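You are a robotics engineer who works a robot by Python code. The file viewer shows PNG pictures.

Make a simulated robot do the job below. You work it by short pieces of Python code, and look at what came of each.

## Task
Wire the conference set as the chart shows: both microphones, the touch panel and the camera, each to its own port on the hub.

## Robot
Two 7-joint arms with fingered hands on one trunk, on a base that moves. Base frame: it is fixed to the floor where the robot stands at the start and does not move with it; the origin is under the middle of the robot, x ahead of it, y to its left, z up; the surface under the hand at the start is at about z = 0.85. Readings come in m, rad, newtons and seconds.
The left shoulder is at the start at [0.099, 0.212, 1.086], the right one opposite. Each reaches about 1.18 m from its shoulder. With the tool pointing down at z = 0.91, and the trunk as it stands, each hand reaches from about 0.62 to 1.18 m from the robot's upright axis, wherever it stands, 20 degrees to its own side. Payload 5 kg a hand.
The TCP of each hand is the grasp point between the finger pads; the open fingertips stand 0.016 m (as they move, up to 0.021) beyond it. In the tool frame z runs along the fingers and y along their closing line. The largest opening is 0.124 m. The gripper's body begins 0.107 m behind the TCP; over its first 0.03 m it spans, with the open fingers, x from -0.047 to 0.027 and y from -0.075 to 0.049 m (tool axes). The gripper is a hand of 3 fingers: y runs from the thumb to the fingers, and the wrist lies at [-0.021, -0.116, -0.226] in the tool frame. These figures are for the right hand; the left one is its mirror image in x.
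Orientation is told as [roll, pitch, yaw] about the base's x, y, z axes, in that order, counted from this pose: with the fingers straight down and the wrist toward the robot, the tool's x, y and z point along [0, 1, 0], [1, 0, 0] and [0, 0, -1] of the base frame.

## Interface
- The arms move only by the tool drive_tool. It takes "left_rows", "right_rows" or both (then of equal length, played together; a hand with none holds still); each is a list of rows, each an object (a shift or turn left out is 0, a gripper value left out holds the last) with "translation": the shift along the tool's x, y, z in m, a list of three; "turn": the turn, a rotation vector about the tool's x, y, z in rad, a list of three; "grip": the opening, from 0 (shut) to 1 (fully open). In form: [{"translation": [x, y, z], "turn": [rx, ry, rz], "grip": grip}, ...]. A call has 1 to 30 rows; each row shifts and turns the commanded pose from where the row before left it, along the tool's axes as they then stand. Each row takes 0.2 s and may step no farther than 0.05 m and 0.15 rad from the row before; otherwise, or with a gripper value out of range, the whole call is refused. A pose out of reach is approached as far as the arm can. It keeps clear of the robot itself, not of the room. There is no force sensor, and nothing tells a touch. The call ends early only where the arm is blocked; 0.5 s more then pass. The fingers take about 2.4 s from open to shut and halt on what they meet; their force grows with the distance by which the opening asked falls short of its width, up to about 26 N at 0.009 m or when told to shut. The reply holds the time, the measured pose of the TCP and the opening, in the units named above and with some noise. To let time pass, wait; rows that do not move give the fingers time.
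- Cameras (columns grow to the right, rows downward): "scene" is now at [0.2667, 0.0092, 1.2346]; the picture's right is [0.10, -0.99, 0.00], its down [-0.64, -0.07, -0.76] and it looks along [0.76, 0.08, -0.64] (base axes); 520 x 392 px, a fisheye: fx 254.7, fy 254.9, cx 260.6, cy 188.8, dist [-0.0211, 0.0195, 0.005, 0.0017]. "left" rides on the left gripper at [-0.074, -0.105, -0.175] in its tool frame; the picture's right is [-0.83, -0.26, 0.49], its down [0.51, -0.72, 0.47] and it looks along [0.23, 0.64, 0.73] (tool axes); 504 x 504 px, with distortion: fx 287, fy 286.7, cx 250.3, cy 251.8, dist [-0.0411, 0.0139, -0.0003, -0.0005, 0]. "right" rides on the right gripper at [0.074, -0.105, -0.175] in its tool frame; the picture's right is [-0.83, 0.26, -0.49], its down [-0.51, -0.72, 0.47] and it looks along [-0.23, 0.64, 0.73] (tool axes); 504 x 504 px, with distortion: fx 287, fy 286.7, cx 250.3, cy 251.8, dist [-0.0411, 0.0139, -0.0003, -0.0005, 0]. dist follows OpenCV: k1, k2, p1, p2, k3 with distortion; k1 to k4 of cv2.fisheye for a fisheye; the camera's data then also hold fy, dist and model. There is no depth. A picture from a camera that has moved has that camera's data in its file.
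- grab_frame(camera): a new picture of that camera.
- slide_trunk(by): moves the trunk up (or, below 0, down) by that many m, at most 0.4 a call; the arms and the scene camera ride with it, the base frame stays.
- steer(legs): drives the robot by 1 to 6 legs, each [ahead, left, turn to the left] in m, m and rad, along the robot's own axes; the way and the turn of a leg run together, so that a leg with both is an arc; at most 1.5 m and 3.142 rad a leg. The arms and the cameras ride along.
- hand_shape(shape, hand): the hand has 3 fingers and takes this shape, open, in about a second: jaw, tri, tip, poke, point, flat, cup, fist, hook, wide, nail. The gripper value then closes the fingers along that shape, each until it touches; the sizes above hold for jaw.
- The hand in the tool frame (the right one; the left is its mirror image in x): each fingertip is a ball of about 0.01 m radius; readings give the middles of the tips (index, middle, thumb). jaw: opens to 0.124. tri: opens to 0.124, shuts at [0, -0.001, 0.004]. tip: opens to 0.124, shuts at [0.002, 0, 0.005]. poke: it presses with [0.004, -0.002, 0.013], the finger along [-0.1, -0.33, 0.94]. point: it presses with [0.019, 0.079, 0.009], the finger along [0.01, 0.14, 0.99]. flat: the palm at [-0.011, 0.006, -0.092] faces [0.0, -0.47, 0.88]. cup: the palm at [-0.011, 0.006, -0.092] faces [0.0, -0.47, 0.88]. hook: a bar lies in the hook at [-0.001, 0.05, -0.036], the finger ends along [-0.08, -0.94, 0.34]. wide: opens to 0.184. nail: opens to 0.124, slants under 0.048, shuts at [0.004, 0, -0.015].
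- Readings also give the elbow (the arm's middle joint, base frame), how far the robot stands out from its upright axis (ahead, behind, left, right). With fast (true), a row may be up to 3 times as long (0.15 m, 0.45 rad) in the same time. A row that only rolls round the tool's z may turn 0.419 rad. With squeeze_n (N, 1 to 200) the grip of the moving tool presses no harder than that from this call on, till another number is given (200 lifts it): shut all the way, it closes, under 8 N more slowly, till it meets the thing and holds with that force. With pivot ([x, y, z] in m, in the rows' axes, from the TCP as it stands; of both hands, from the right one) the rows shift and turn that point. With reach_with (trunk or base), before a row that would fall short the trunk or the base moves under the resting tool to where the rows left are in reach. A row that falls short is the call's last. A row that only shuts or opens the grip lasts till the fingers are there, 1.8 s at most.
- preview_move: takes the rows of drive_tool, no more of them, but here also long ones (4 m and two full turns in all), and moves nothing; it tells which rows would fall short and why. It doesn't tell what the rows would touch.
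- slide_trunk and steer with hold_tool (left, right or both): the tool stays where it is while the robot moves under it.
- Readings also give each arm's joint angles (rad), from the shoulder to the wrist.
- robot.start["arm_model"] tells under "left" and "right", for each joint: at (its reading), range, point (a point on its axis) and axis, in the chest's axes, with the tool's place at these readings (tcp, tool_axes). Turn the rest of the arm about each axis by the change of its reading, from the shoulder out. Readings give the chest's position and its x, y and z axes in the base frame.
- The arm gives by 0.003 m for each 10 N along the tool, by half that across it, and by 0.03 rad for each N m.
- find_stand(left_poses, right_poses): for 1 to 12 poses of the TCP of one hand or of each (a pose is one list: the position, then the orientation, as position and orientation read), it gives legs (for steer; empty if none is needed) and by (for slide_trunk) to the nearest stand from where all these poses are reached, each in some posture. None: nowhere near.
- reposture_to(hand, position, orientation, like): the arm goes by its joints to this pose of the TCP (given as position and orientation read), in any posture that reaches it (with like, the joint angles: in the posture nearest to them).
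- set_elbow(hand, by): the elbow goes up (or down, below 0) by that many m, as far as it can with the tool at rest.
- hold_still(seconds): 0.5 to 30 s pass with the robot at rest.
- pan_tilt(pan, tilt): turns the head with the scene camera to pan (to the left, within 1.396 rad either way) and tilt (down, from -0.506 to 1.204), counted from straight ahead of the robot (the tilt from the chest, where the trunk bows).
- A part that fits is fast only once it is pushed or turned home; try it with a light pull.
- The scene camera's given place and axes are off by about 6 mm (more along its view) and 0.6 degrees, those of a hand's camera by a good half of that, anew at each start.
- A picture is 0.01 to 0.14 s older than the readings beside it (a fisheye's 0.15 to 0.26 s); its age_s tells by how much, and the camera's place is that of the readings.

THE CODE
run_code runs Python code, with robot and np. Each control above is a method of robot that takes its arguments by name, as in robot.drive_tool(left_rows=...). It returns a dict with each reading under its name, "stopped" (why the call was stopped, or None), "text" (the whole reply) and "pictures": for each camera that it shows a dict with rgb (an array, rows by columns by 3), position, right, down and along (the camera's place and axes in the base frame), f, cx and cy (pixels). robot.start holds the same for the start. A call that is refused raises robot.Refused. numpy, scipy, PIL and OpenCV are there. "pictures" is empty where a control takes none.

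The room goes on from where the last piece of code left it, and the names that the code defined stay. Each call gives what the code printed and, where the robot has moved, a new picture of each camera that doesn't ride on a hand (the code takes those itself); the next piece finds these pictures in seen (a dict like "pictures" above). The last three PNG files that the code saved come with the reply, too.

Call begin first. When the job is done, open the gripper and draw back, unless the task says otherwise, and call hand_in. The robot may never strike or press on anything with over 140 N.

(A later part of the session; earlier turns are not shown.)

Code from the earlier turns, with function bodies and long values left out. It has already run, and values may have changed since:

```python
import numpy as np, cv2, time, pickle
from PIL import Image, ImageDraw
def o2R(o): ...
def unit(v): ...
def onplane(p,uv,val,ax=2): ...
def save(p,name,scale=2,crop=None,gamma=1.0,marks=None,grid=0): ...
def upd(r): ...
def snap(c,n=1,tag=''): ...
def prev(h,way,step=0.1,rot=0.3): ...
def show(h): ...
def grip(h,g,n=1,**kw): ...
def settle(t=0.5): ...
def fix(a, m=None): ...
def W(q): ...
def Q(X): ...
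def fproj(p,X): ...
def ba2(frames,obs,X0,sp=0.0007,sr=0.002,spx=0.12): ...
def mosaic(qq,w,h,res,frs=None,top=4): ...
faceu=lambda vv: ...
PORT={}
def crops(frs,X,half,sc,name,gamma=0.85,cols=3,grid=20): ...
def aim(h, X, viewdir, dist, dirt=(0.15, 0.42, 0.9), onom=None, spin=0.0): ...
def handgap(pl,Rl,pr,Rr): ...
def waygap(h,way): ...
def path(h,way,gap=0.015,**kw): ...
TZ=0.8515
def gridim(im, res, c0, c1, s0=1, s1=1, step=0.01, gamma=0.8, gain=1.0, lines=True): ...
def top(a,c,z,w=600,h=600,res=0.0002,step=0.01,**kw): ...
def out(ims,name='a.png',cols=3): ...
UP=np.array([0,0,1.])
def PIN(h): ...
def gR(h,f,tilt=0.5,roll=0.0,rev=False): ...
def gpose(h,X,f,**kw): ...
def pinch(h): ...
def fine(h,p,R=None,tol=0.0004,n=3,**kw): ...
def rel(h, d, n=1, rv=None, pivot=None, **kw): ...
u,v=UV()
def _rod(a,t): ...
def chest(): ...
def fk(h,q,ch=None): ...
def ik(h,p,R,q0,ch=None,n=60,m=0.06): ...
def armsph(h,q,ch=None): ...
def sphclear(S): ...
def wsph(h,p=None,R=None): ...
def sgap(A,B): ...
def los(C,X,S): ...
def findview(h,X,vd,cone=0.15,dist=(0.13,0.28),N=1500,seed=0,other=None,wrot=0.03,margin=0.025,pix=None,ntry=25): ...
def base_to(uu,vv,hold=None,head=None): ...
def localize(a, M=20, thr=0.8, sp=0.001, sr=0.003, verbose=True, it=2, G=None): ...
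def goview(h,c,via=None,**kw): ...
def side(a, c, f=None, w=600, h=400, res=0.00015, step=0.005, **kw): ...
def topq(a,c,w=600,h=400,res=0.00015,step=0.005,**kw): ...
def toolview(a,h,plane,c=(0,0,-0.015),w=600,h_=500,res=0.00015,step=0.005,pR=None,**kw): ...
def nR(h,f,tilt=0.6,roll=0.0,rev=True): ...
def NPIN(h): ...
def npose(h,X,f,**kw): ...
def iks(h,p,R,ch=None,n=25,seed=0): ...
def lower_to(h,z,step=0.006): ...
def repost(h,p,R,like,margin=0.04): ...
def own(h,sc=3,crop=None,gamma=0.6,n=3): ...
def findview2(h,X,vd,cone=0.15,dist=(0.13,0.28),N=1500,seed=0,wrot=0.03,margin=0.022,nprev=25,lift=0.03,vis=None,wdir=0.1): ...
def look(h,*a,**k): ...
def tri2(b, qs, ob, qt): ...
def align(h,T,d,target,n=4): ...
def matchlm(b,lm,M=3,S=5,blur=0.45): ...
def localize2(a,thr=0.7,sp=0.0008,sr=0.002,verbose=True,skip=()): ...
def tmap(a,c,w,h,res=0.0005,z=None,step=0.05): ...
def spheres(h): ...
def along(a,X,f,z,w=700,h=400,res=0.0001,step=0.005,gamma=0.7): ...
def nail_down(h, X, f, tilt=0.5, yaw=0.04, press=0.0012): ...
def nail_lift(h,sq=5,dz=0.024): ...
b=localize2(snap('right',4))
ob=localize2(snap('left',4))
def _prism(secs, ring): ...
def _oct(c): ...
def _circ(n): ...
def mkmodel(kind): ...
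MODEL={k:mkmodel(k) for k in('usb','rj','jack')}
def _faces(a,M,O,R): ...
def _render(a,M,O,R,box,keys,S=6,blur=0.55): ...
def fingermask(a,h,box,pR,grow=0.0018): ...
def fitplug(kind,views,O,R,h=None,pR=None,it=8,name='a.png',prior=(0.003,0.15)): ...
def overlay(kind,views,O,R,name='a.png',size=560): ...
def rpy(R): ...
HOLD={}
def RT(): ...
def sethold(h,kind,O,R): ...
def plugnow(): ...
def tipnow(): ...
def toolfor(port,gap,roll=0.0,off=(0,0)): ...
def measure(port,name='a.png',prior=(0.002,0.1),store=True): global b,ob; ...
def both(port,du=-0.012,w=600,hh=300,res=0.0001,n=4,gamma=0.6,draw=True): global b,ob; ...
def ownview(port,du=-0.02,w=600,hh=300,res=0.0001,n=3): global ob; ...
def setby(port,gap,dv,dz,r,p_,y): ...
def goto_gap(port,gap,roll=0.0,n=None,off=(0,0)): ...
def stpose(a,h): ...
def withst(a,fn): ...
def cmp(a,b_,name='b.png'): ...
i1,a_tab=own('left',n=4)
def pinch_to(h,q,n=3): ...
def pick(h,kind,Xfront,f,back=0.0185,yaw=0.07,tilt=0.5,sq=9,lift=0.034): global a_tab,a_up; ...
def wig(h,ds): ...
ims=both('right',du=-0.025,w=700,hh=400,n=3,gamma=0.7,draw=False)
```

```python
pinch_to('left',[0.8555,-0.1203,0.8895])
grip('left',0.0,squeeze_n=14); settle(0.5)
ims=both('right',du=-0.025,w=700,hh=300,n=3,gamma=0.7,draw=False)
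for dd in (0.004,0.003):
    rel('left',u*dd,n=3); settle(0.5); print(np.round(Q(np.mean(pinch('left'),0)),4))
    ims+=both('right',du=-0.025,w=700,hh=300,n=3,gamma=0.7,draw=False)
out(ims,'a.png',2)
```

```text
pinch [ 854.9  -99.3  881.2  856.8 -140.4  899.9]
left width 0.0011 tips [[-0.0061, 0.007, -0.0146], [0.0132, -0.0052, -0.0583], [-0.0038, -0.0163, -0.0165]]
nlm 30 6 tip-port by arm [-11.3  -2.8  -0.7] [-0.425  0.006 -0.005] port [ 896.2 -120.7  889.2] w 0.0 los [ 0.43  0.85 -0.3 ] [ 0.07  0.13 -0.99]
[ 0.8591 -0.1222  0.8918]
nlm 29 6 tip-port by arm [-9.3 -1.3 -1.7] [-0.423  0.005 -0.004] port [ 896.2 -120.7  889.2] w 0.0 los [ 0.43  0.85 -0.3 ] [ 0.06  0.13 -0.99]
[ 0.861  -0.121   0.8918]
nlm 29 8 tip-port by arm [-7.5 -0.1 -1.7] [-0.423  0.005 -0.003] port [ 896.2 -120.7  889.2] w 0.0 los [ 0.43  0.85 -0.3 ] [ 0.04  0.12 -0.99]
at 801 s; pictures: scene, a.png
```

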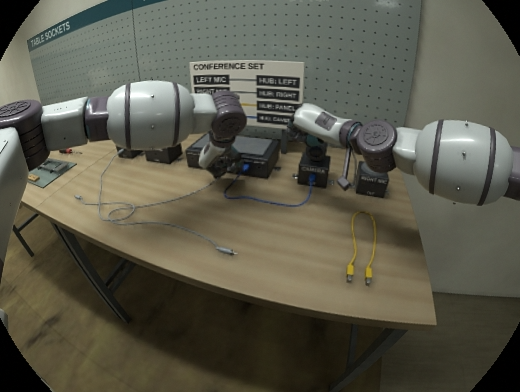

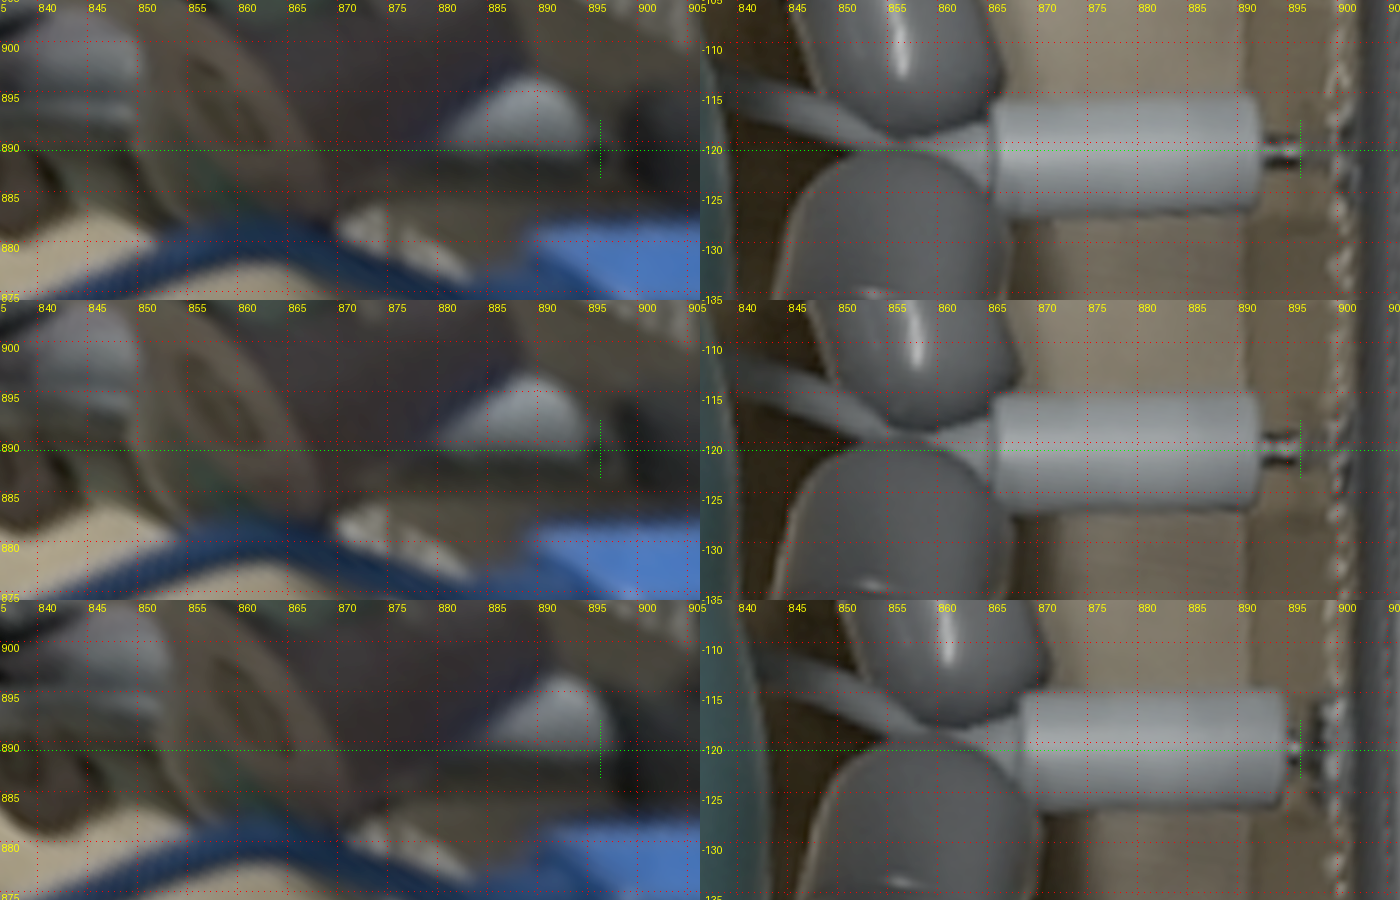

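```python
ims=[]
for dd in (0.002,0.0015):
    rel('left',u*dd,n=2); settle(0.5); print(np.round(Q(np.mean(pinch('left'),0)),4))
    ims+=both('right',du=-0.025,w=700,hh=300,n=3,gamma=0.7,draw=False)
out(ims,'a.png',2)
```

```text
[ 0.8637 -0.1226  0.8913]
nlm 29 7 tip-port by arm [-4.7 -1.7 -2.2] [-0.423  0.005 -0.003] port [ 896.2 -120.7  889.2] w 0.0 los [ 0.43  0.85 -0.3 ] [ 0.03  0.13 -0.99]
[ 0.864  -0.1224  0.8913]
nlm 30 6 tip-port by arm [-4.4 -1.5 -2.2] [-0.423  0.005 -0.003] port [ 896.2 -120.7  889.2] w 0.0 los [ 0.43  0.85 -0.3 ] [ 0.03  0.13 -0.99]
at 803 s; pictures: scene, a.png
```

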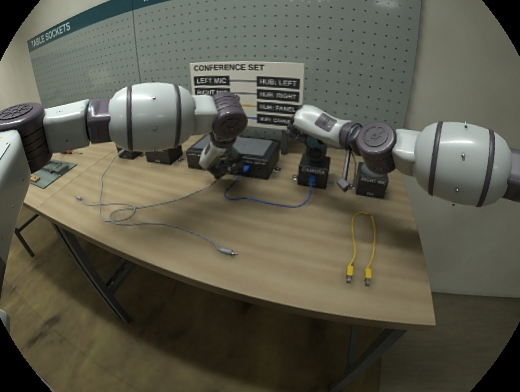

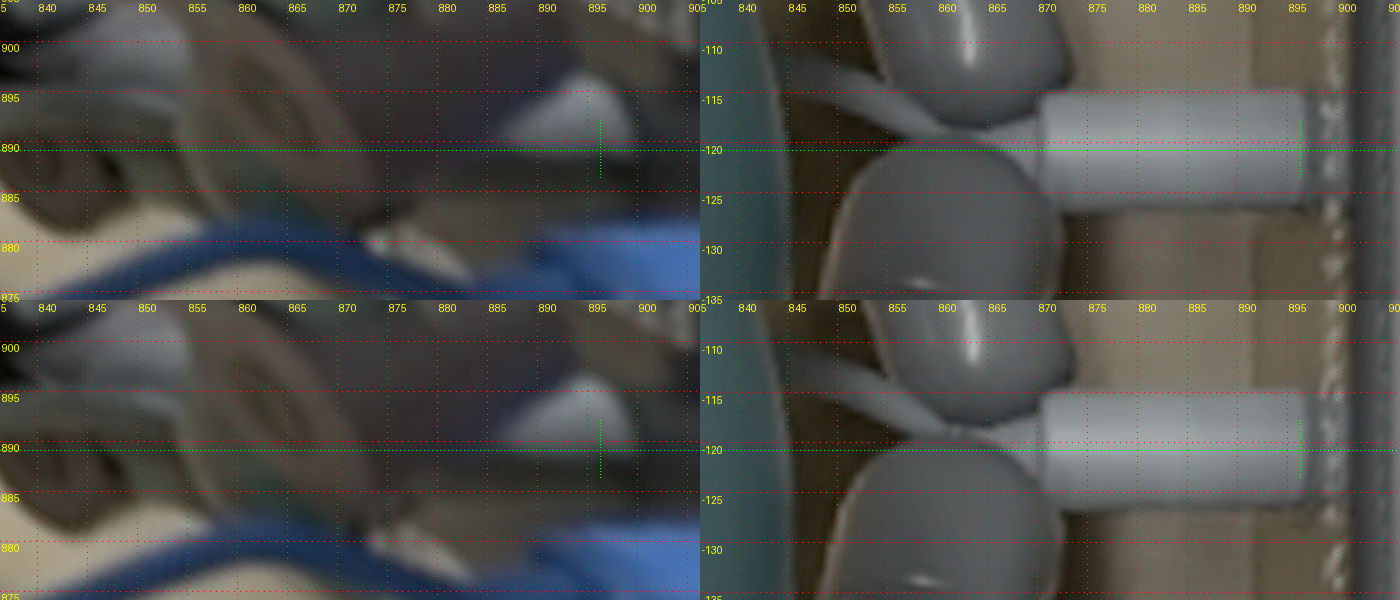

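```python
rel('left',-u*0.006,n=3); settle(0.5)
ims=both('right',du=-0.025,w=700,hh=300,n=3,gamma=0.7,draw=False)
grip('left',0.19,squeeze_n=200); rel('left',-u*0.012+UP*0.006,n=3); settle(0.5)
ims+=both('right',du=-0.025,w=700,hh=300,n=3,gamma=0.7,draw=False)
out(ims,'a.png',2)
own_=snap('left',2); save(own_,'b.png',2,gamma=0.7)
```

```text
nlm 30 7 tip-port by arm [-5.4 -1.3 -3.4] [-0.424  0.005 -0.004] port [ 896.2 -120.7  889.2] w 0.0 los [ 0.43  0.85 -0.3 ] [ 0.04  0.13 -0.99]
left width 0.0252 tips [[-0.0041, 0.023, -0.014], [0.0122, -0.0039, -0.0571], [-0.0018, -0.0228, -0.0165]]
nlm 31 9 tip-port by arm [-17.6  -1.6   5.1] [-0.424  0.005 -0.004] port [ 896.2 -120.7  889.2] w 0.0254 los [ 0.43  0.85 -0.3 ] [ 0.09  0.12 -0.99]
at 807 s; pictures: scene, a.png, b.png
```

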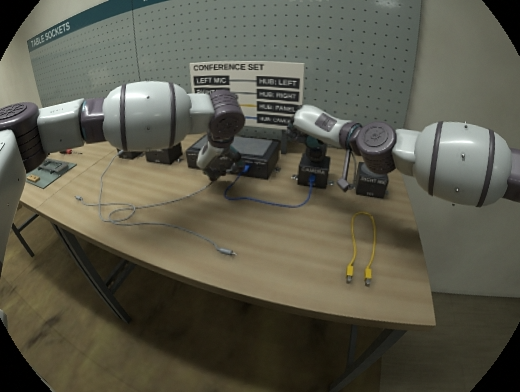

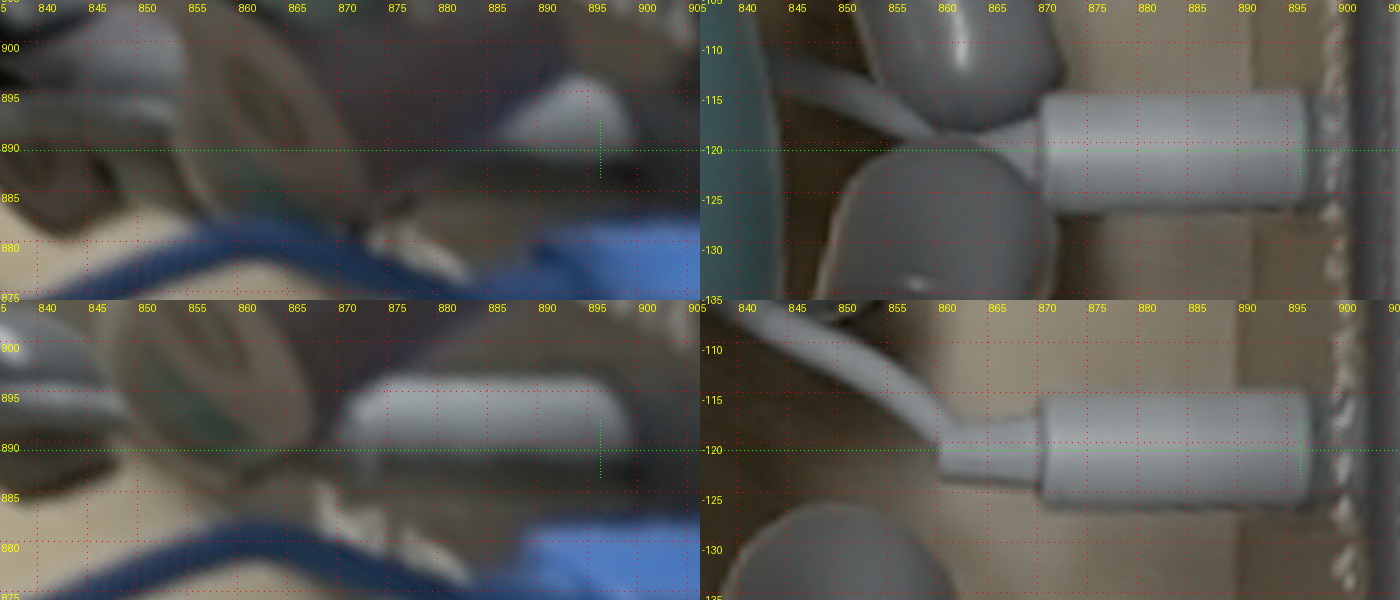

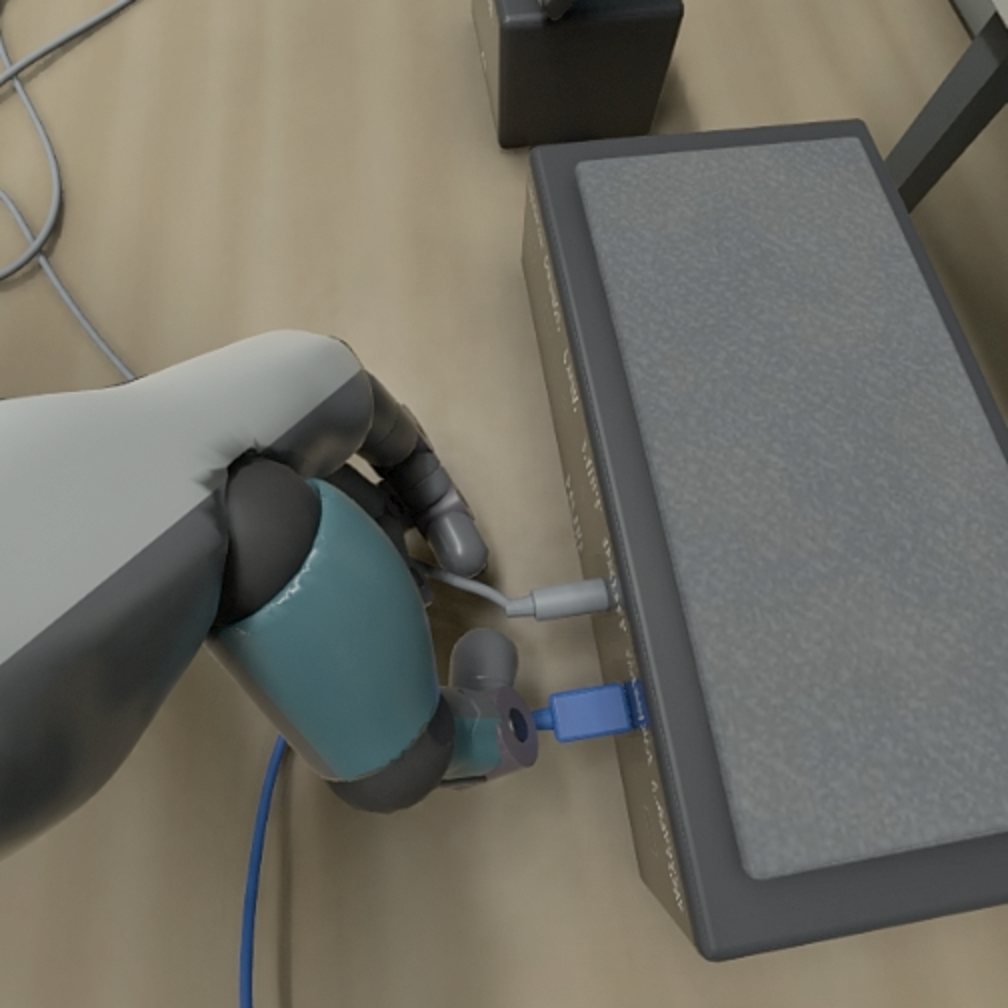

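```python
grip('left',0.3); rel('left',UP*0.025+v*0.004,n=4); settle(0.5)
a1=snap('left',2)
rel('left',UP*0.05-u*0.03,n=3); settle(0.5)
a2=snap('left',2)
out([np.array(save(x,None,1.5,gamma=0.7)) for x in (a1,a2)],'b.png')
path('right',[(W([0.80,-0.55,1.10]),o2R([-0.5,-0.4,1.4]))],step=0.04,rot=0.12)
path('left',[(W([0.68,-0.03,1.0]),o2R([-0.4,0.1,0.6]))],step=0.04,rot=0.12); settle(0.5)
a=snap('scene',3); save(a,'a.png',2,gamma=0.8)
Image.fromarray(tmap(a,(0.72,-0.1),1400,600,res=0.0008)).save('c.png')
```

```text
left width 0.0378 tips [[-0.0039, 0.0292, -0.0144], [0.0122, -0.0039, -0.0571], [-0.0015, -0.0296, -0.0168]]
right at [ 0.8533 -0.4591  1.1005] err mm [-2.2 -0.2  0.5] rot [ 0.003 -0.001  0.006] w 0.0 clear 0.025 ('camera', 13)
left at [0.6797 0.0433 1.0007] err mm [ 0.5 -1.5  0.7] rot [ 0.004  0.    -0.002] w 0.0382 clear 0.081 ('hub', 3)
at 817 s; pictures: scene, b.png, a.png, c.png
```

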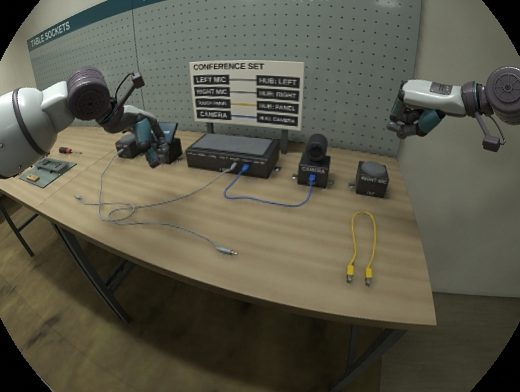

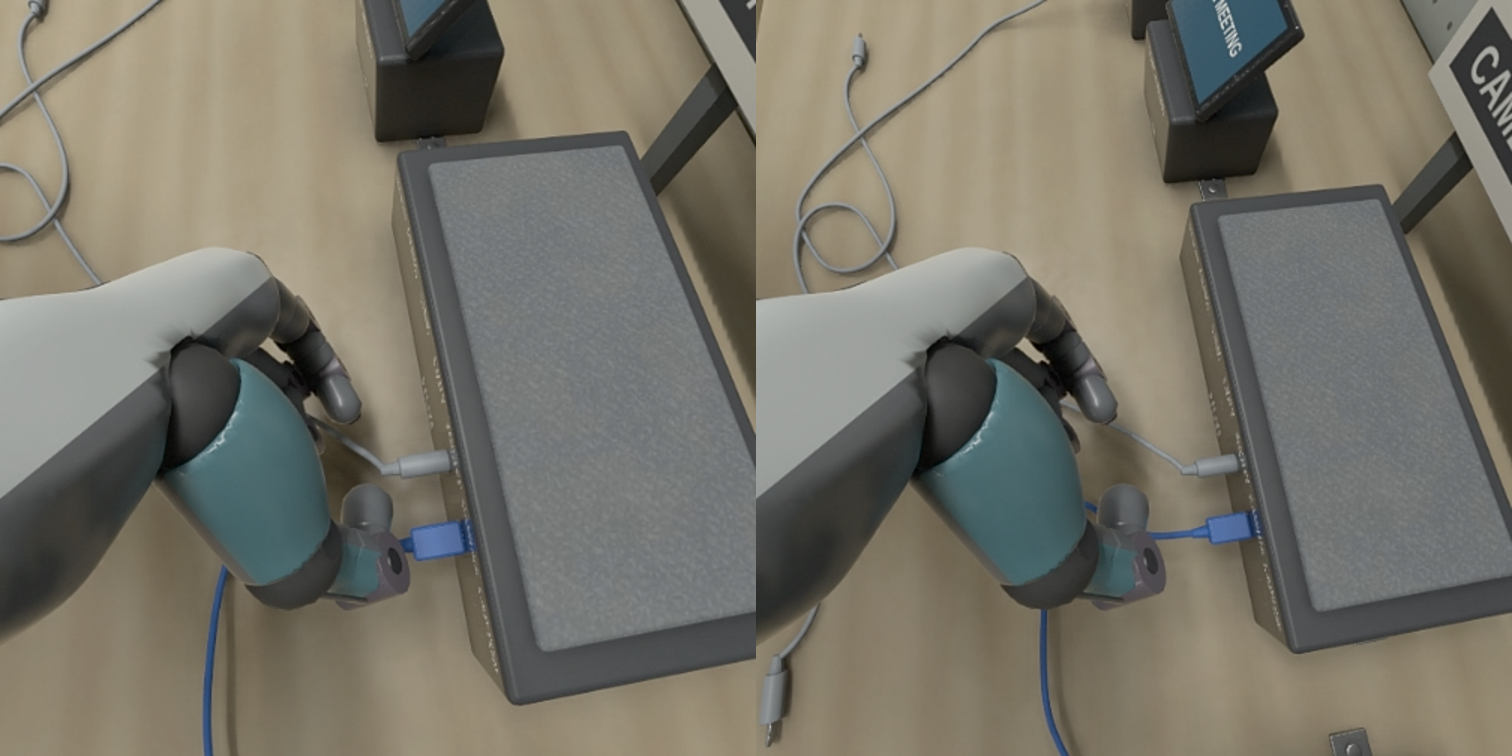

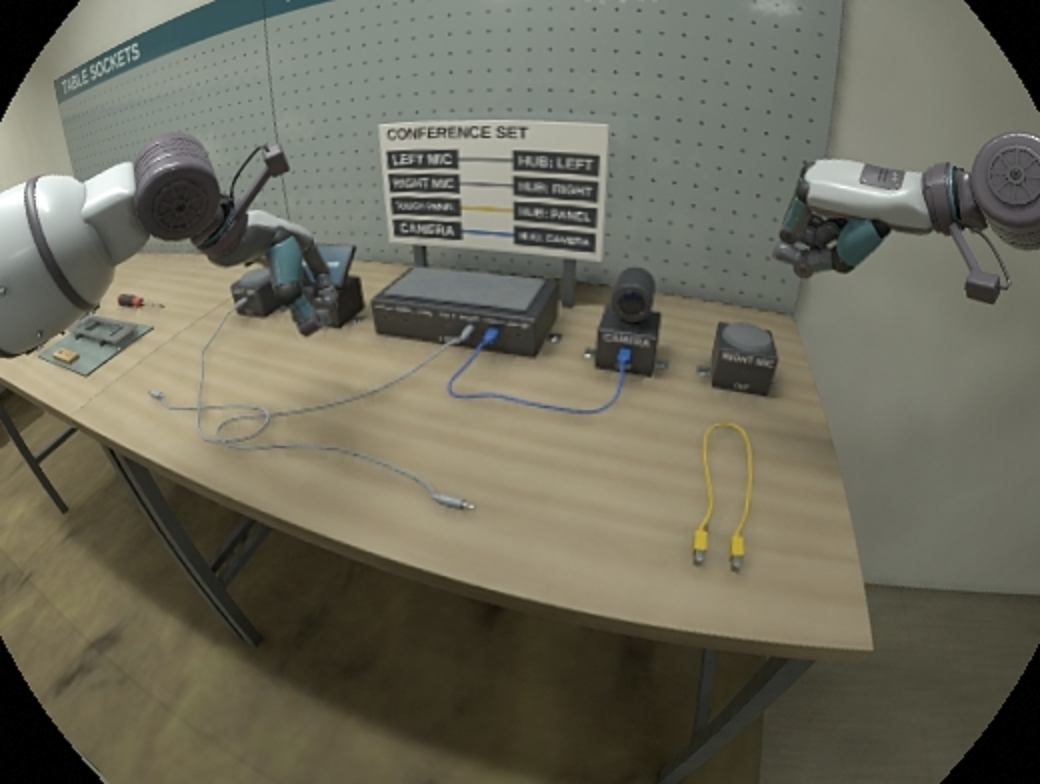

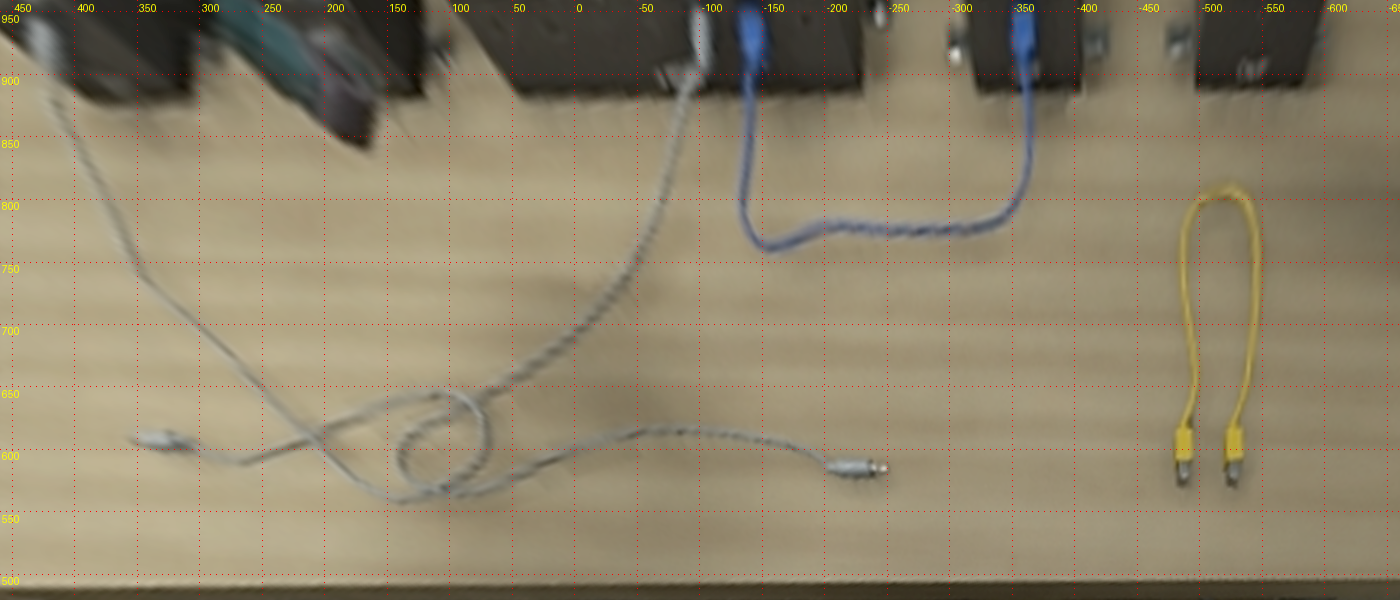

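```python
upd(robot.pan_tilt(pan=-1.3,tilt=0.6)); settle(0.5); a=snap('scene',2); save(a,'b.png',1.6,gamma=0.8)
upd(robot.pan_tilt(pan=0.3,tilt=0.6))
base_to(-0.11,-0.47)
grip('left',0.22)
f=-v
p,R=npose('left',W([0.5845,-0.217,TZ+0.05]),f,tilt=0.5)
path('left',[(p+UP*0.03+v*0.03,R),(p+v*0.03,R)]); settle(0.5)
a=snap('left',3); lb=localize2(a)
Image.fromarray(tmap(lb,(0.59,-0.22),900,500,res=0.0002,z=TZ+0.00575,step=0.01)).save('a.png')
print(prev('left',[(p-UP*0.045,R)])['text'][:100])
```

```text
base [-0.112  -0.4715  0.    ] 0.118
left width 0.0277 tips [[-0.005, 0.0237, -0.0137], [0.0133, -0.0043, -0.0568], [-0.003, -0.0238, -0.0176]]
left at [ 0.604 -0.127  0.886] err mm [ 1.1 -1.5  0. ] rot [-0.001  0.002  0.001] w 0.0276 clear 0.039 ('table', 0)
loc 313 24 ['network.p', 'panel.t', 'panel.p', 'line.t', 'line.p', 'left.t', 'left.p', 'right.t', 'camera.t', 'laptop.t', 'laptop.p', 'dcam.t1', 'dcam.t2', 'dcam.b', 'rmic.t1', 'rmic.t2', 'rmic.b', 'rmic.p'] res 0.07 shift [ 0.6 -0.5  0.9] rot [ 1.7 -0.1  0.8]
every row is in reach
left fingertips at the last pose, as now bent (base frame): [[0.63, -0.15, 0.8
at 828 s; pictures: scene, b.png, a.png
```

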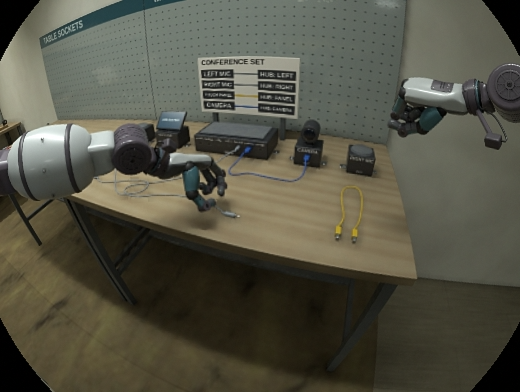

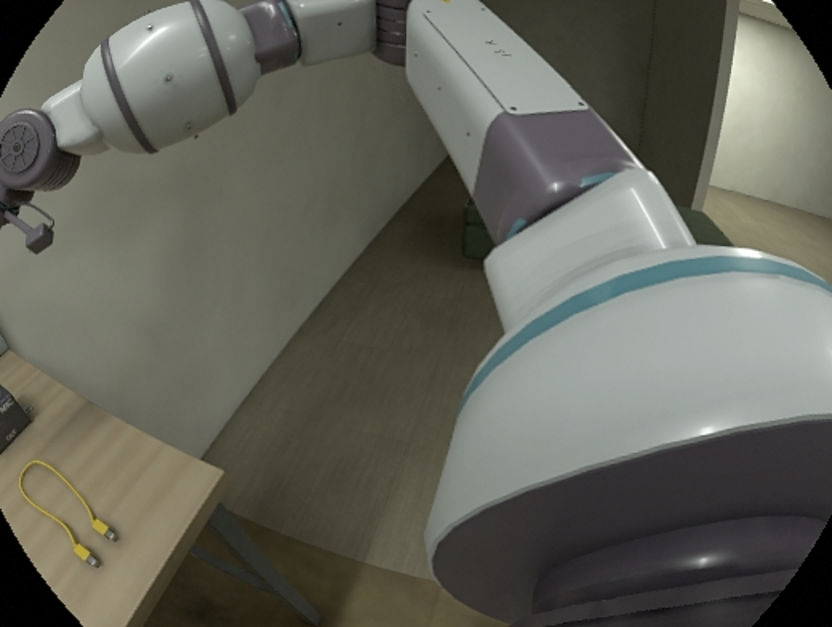

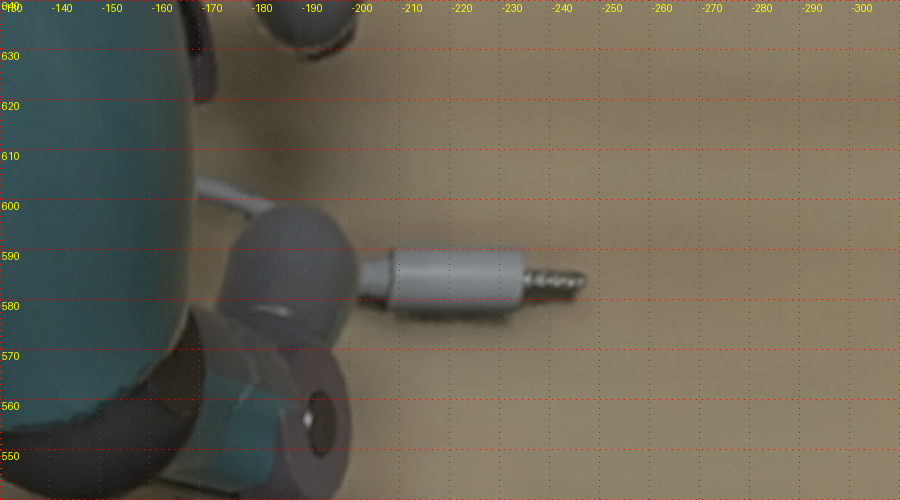

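```python
f=unit(W([-0.015,-1,0])-W([0,0,0]))
pick('left','jack',W([0.584,-0.2346,TZ+0.00575]),f,back=0.017,yaw=0.09,sq=8)
show('left')
```

```text
left fine err [ 0.2 -0.1  1.4] [-0.003 -0.003 -0.   ]
down [-0.6  0.3 -1.1] [8.2 9.8]
left width 0.0039 tips [[-0.0062, 0.0103, -0.0144], [0.013, -0.0044, -0.0633], [-0.0037, -0.0172, -0.0172]]
left width 0.0036 tips [[-0.0067, 0.0099, -0.0135], [0.0133, -0.0038, -0.0654], [-0.0037, -0.0172, -0.0172]]
[[-0.0067, 0.0099, -0.0135], [0.013, -0.0042, -0.0657], [-0.0037, -0.0177, -0.0161]] 0.0029
fit rms [18.6] sd [0.094 0.202 0.291 0.003 0.006 0.01 ]
fit rms [18.6] sd [0.098 0.204 0.287 0.003 0.006 0.01 ]
in hand [-13.7  -5.8  -2.6] [-0.8731 -0.0921  0.4788] [-0.0004  0.0009 -1.59  ]
left p [ 0.606  -0.1553  0.8796] o [-0.503, -0.002, 0.182] w 0.0029 q [-0.572, 1.859, 1.047, 2.147, 1.178, -0.653, 1.3] elb [0.1183, 0.2079, 1.149] t 838.1
at 838 s; pictures: scene, c.png, b.png
```

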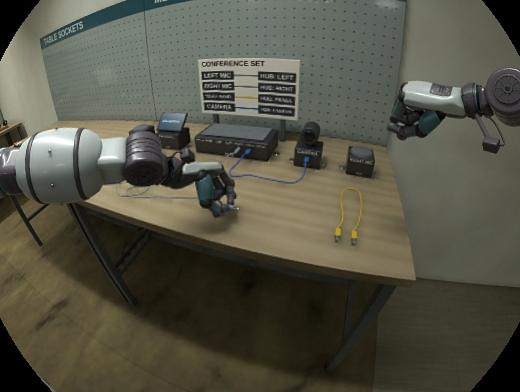

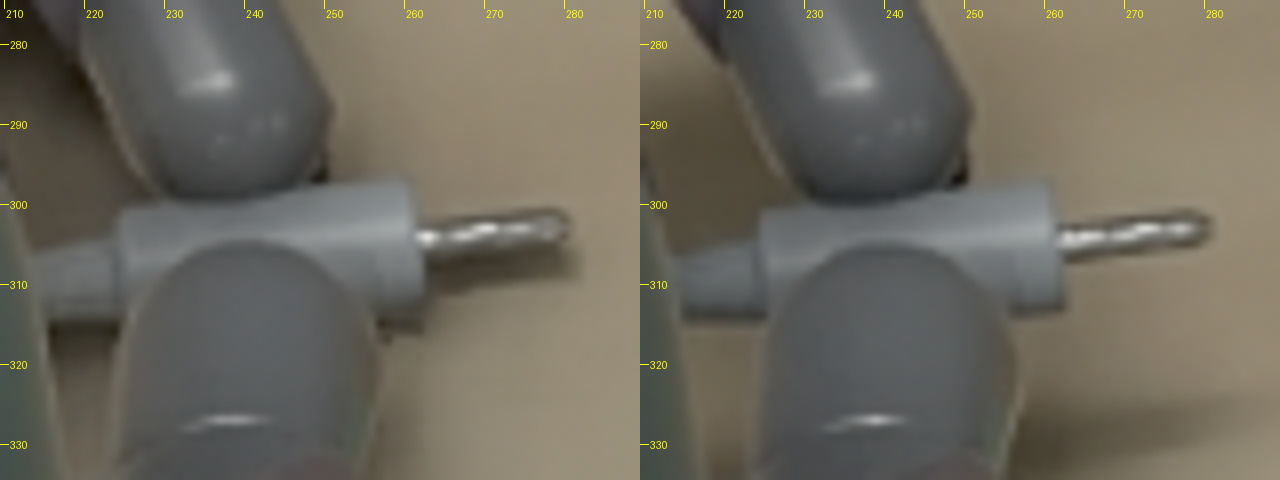

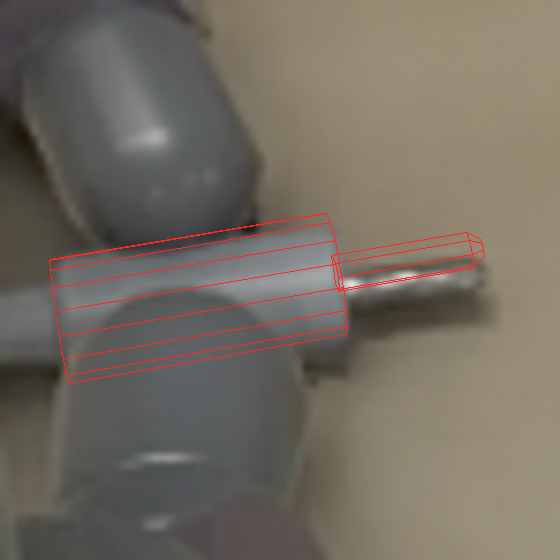

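```python
def holdpix(tip,back,kind='jack',zc=None,a=None,h='left'):
    a=a or a_tab; b0=fix(a); zc=zc or TZ+0.00575
    T_=onplane(b0,tip,zc); Bk=onplane(b0,back,zc); print('length',np.linalg.norm(T_-Bk))
    d=unit(T_-Bk); O=T_-d*MODEL[kind]['L']; Rp=np.c_[d,np.cross(UP,d),UP]
    p_,R_=stpose(a,h); HOLD.update(h=h,kind=kind,O=R_.T@(O-p_),R=R_.T@Rp); print(HOLD['O'],HOLD['R'][:,0])
holdpix([280.6,302.5],[224.3,307.4])
rel('left',UP*0.015,n=2)
base_to(-0.02,-0.64)
a=snap('left',3); s1=snap('scene',2)
base_to(0.0,-0.83); settle(0.5)
a2=snap('left',3); cmp(a,a2); show('left')
save(s1,'a.png',1.6,gamma=0.8)
```

```text
length 0.039690124983367894
[-0.0144 -0.0072 -0.0036] [-0.8618 -0.1873  0.4713]
base [-0.0204 -0.6399  0.    ] 0.11
base [-0.0011 -0.8307  0.    ] 0.111
left p [ 0.7592 -0.5037  0.8949] o [-0.495, -0.001, 0.179] w 0.0028 q [-0.543, 1.859, 1.052, 2.15, 1.211, -0.681, 1.283] elb [0.2712, -0.1374, 1.1529] t 844.1
at 844 s; pictures: scene, b.png, a.png
```

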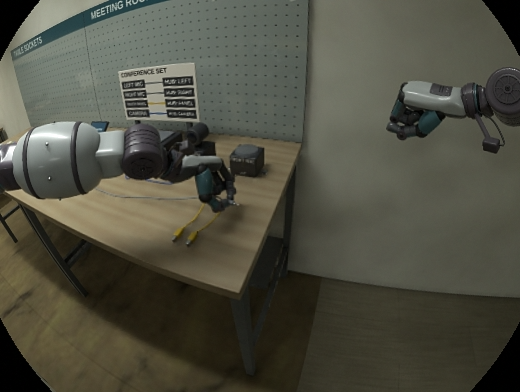

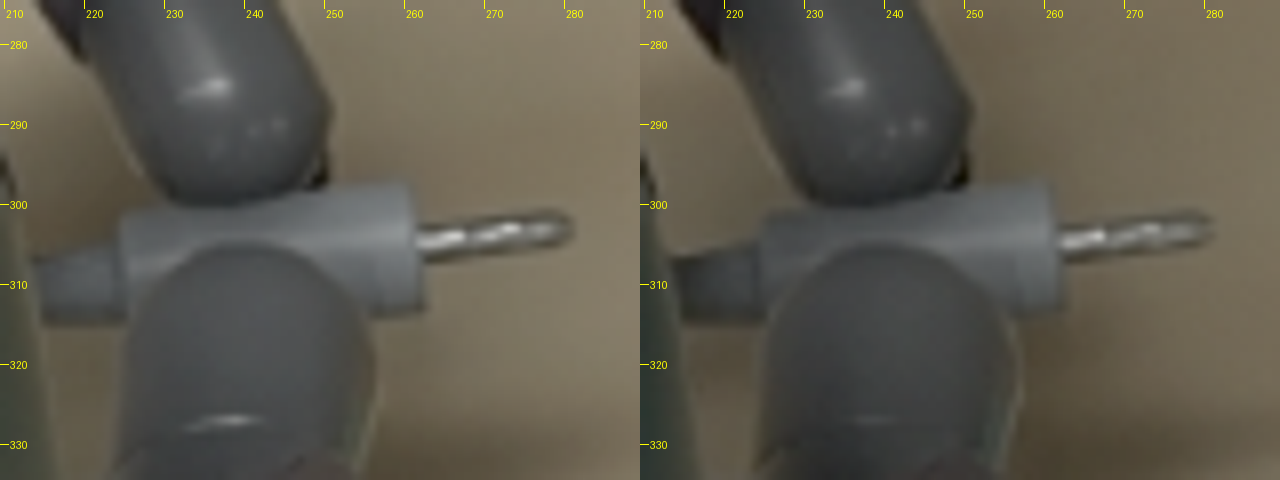

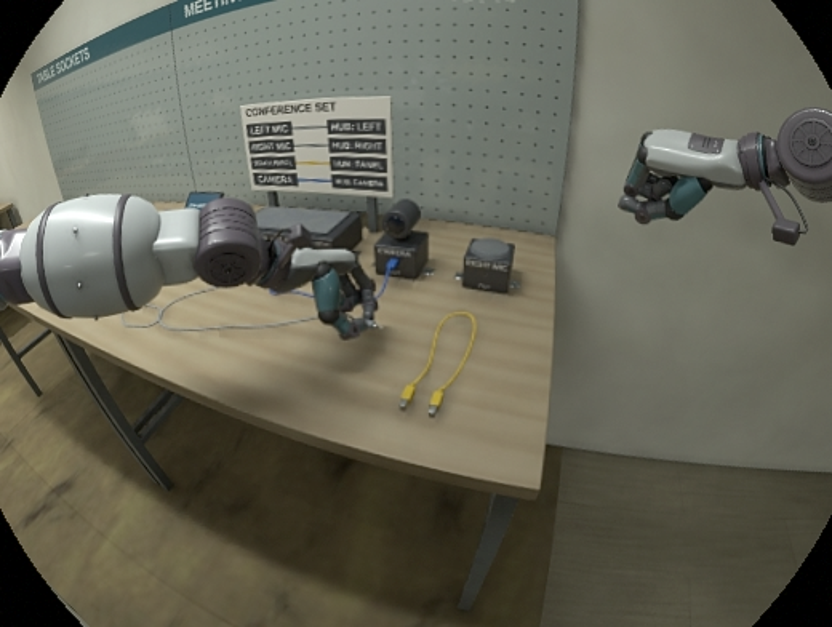

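```python
HOLD['O']=np.array([-0.0158,-0.0050,-0.0046])
p1,R1=toolfor('rmic',0.11,roll=-0.1); p1=p1+UP*0.015-v*0.02
p2,R2=toolfor('rmic',0.025,roll=-0.3)
path('left',[(p1,R1),(p2,R2)],step=0.02,rot=0.1); settle(0.5); show('left')
a=snap('left',3); cmp(a_tab,a)
look('right',W(PORT['rmic'])-u*0.01,W([0.15,1,-0.08]),dist=(0.18,0.42),cone=0.08,N=3000,wdir=0.3)
goto_gap('rmic',0.007,roll=-0.3)
out(both('rmic',gamma=0.7),'a.png',2)
```

```text
left at [ 0.8984 -0.4465  0.8769] err mm [-1.6  0.1 -0.4] rot [-0.001 -0.    -0.002] w 0.0015 clear 0.023 ('table', 3)
left p [ 0.8981 -0.4467  0.8769] o [-0.446, 0.294, 1.874] w 0.0019 q [-0.85, 2.321, 1.403, 1.752, 1.134, -1.663, 2.897] elb [0.4784, -0.2397, 1.143] t 849.7
view d=0.414 w [ 0.19  0.98 -0.09] pix [104. 110.] p [ 0.9903 -0.8289  0.908 ] o [-0.54 -0.7   1.47] q [-1.13  2.51  1.6   1.36  2.81 -0.2  -1.79] [178, 0, 0, 0]
arm clear 0.075 [-1.162, 2.519, 1.67, 1.354, 2.613, -0.222, -1.627]
nlm 1 3 tip-port by arm [-6.2 -1.5  1.7] [-0.303 -0.003 -0.003] port [ 896.9 -541.9  889.2] w 0.0014 los [ 0.18  0.98 -0.09] [ 0.08  0.24 -0.97]
at 856 s; pictures: scene, b.png, a.png
```

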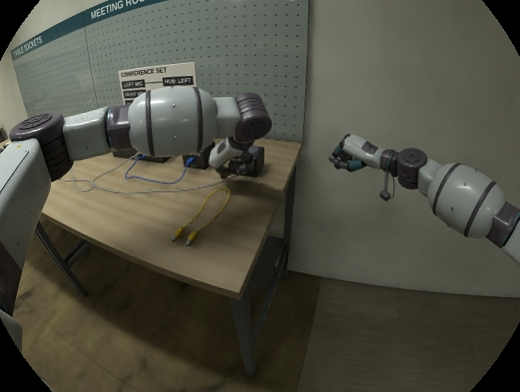

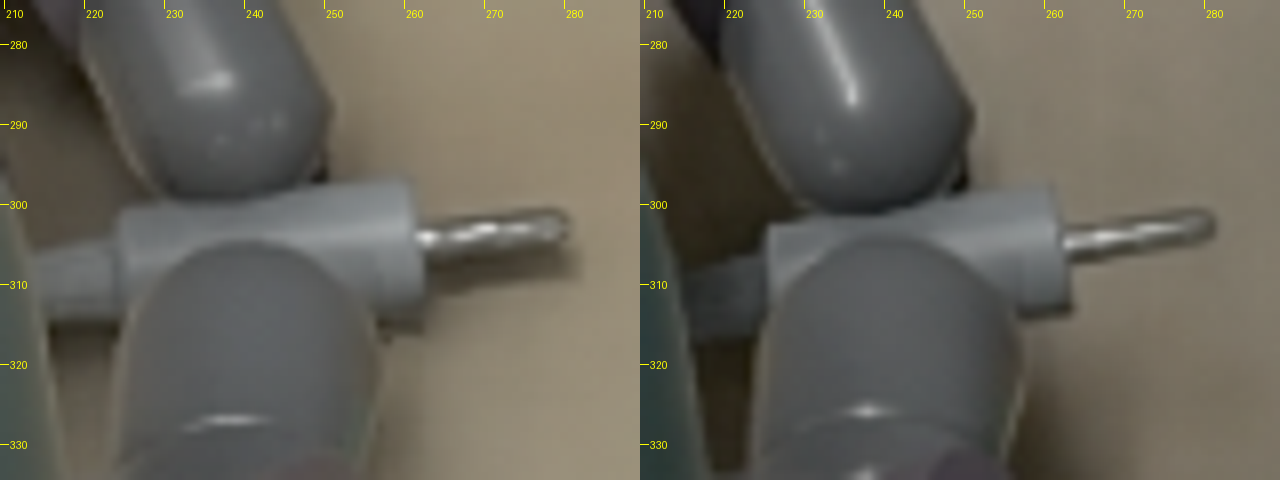

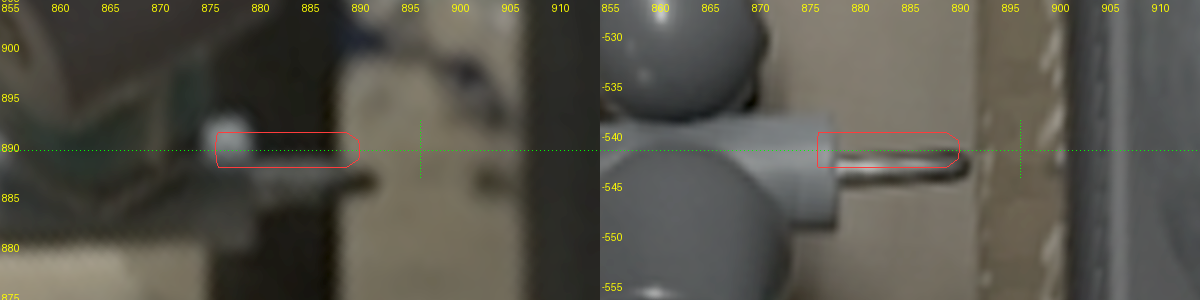

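```python
b1=b; ob1=ob
look('right',W(PORT['rmic'])-u*0.005,W([0.4,1,-0.08]),dist=(0.18,0.42),cone=0.07,N=3000,wdir=0.3)
out(both('rmic',gamma=0.7),'a.png',2)
X=W(PORT['rmic'])
ims=[]
for bb in (b1,b):
    uv=fproj(bb,X); ims.append(np.array(save(bb,None,9,crop=(int(uv[0])-40,int(uv[1])-40,int(uv[0])+40,int(uv[1])+40),gamma=0.7,marks=[fproj(bb,X)])))
out(ims,'b.png')
```

```text
view d=0.331 w [ 0.41  0.91 -0.07] pix [76. 91.] p [ 0.9517 -0.7731  0.9749] o [-1.14 -0.69  1.6 ] q [-1.09  2.52  1.52  1.69  2.48  0.47 -1.82] [108, 0, 0, 0]
right at [ 1.0279 -0.6633  0.9751] err mm [-3.   0.7  0.2] rot [ 0.    -0.002 -0.004] w 0.0 clear 0.036 ('table', 17)
arm clear 0.082 [-0.93, 2.546, 1.295, 1.689, 2.414, 0.572, -1.611]
nlm 11 3 tip-port by arm [-6.3 -1.4  1.8] [-0.3   -0.004 -0.002] port [ 896.9 -541.9  889.2] w 0.0014 los [ 0.4   0.92 -0.07] [ 0.08  0.24 -0.97]
at 859 s; pictures: scene, a.png, b.png
```

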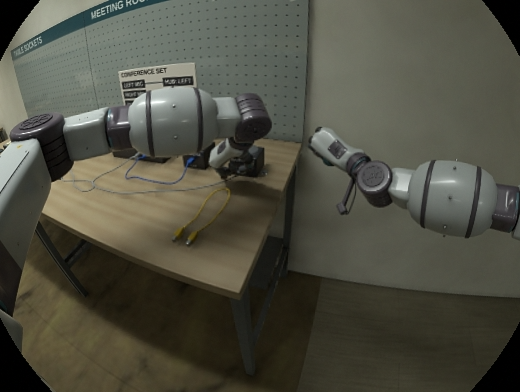

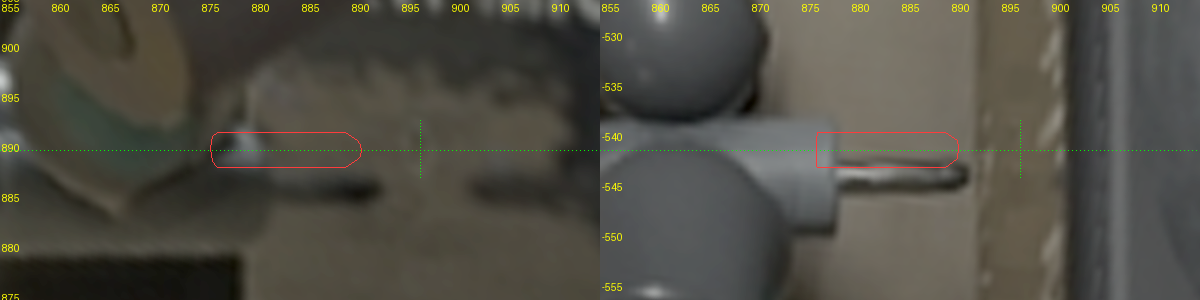

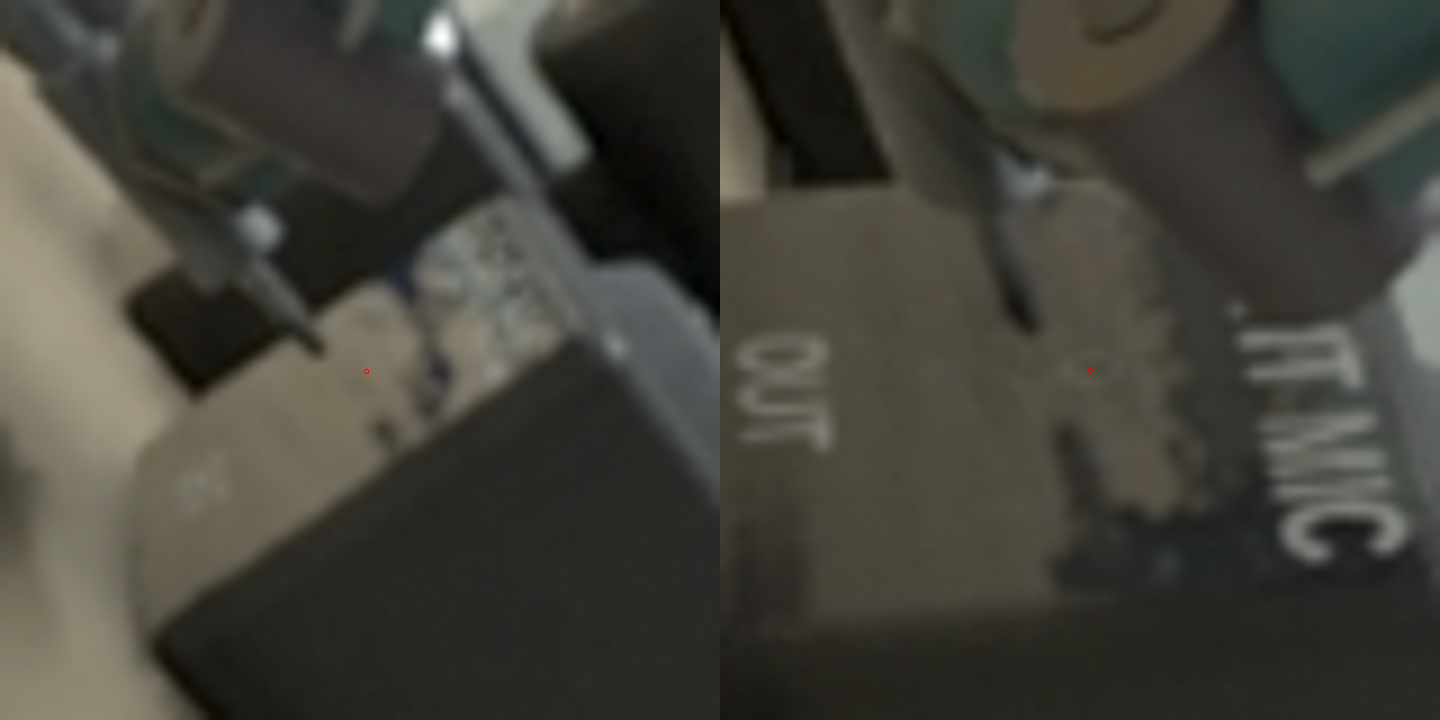

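```python
rel('left',UP*0.0032+v*0.0013+u*0.003,n=3); settle(0.5)
ims=both('rmic',gamma=0.7)
out(ims,'a.png',2)
```

```text
nlm 11 2 tip-port by arm [-2.1 -0.3  3.3] [-0.3   -0.006 -0.002] port [ 896.9 -541.9  889.2] w 0.0014 los [ 0.4   0.92 -0.07] [ 0.07  0.24 -0.97]
at 860 s; pictures: scene, a.png
```

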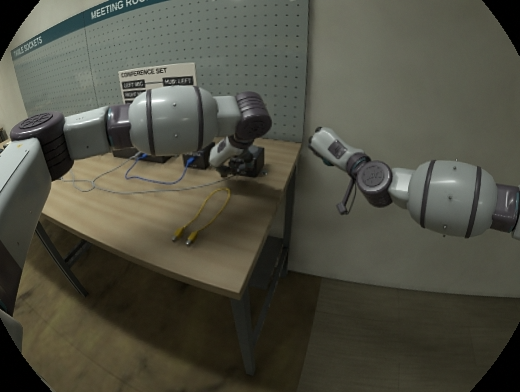

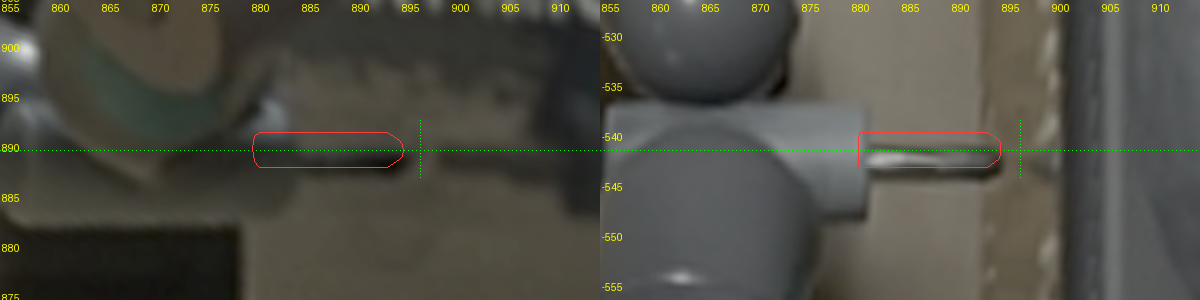

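```python
rel('left',UP*0.0009+v*0.0003+u*0.0008,n=2); settle(0.5)
ims=both('rmic',n=3,gamma=0.7)
for i in range(2):
    rel('left',u*0.0017,n=2); settle(0.5)
    ims+=both('rmic',n=3,gamma=0.7)
out(ims,'a.png',2)
```

```text
nlm 11 1 tip-port by arm [-0.9  0.7  4.5] [-0.301 -0.002 -0.001] port [ 896.9 -541.9  889.2] w 0.0014 los [ 0.4   0.92 -0.07] [ 0.06  0.24 -0.97]
nlm 11 1 tip-port by arm [-0.1  0.9  4.3] [-0.302 -0.005 -0.002] port [ 896.9 -541.9  889.2] w 0.0013 los [ 0.4   0.92 -0.07] [ 0.06  0.23 -0.97]
nlm 11 0 tip-port by arm [1.8 1.3 4.2] [-0.301 -0.002 -0.002] port [ 896.9 -541.9  889.2] w 0.0016 los [ 0.4   0.92 -0.07] [ 0.04  0.24 -0.97]
at 864 s; pictures: scene, a.png
```

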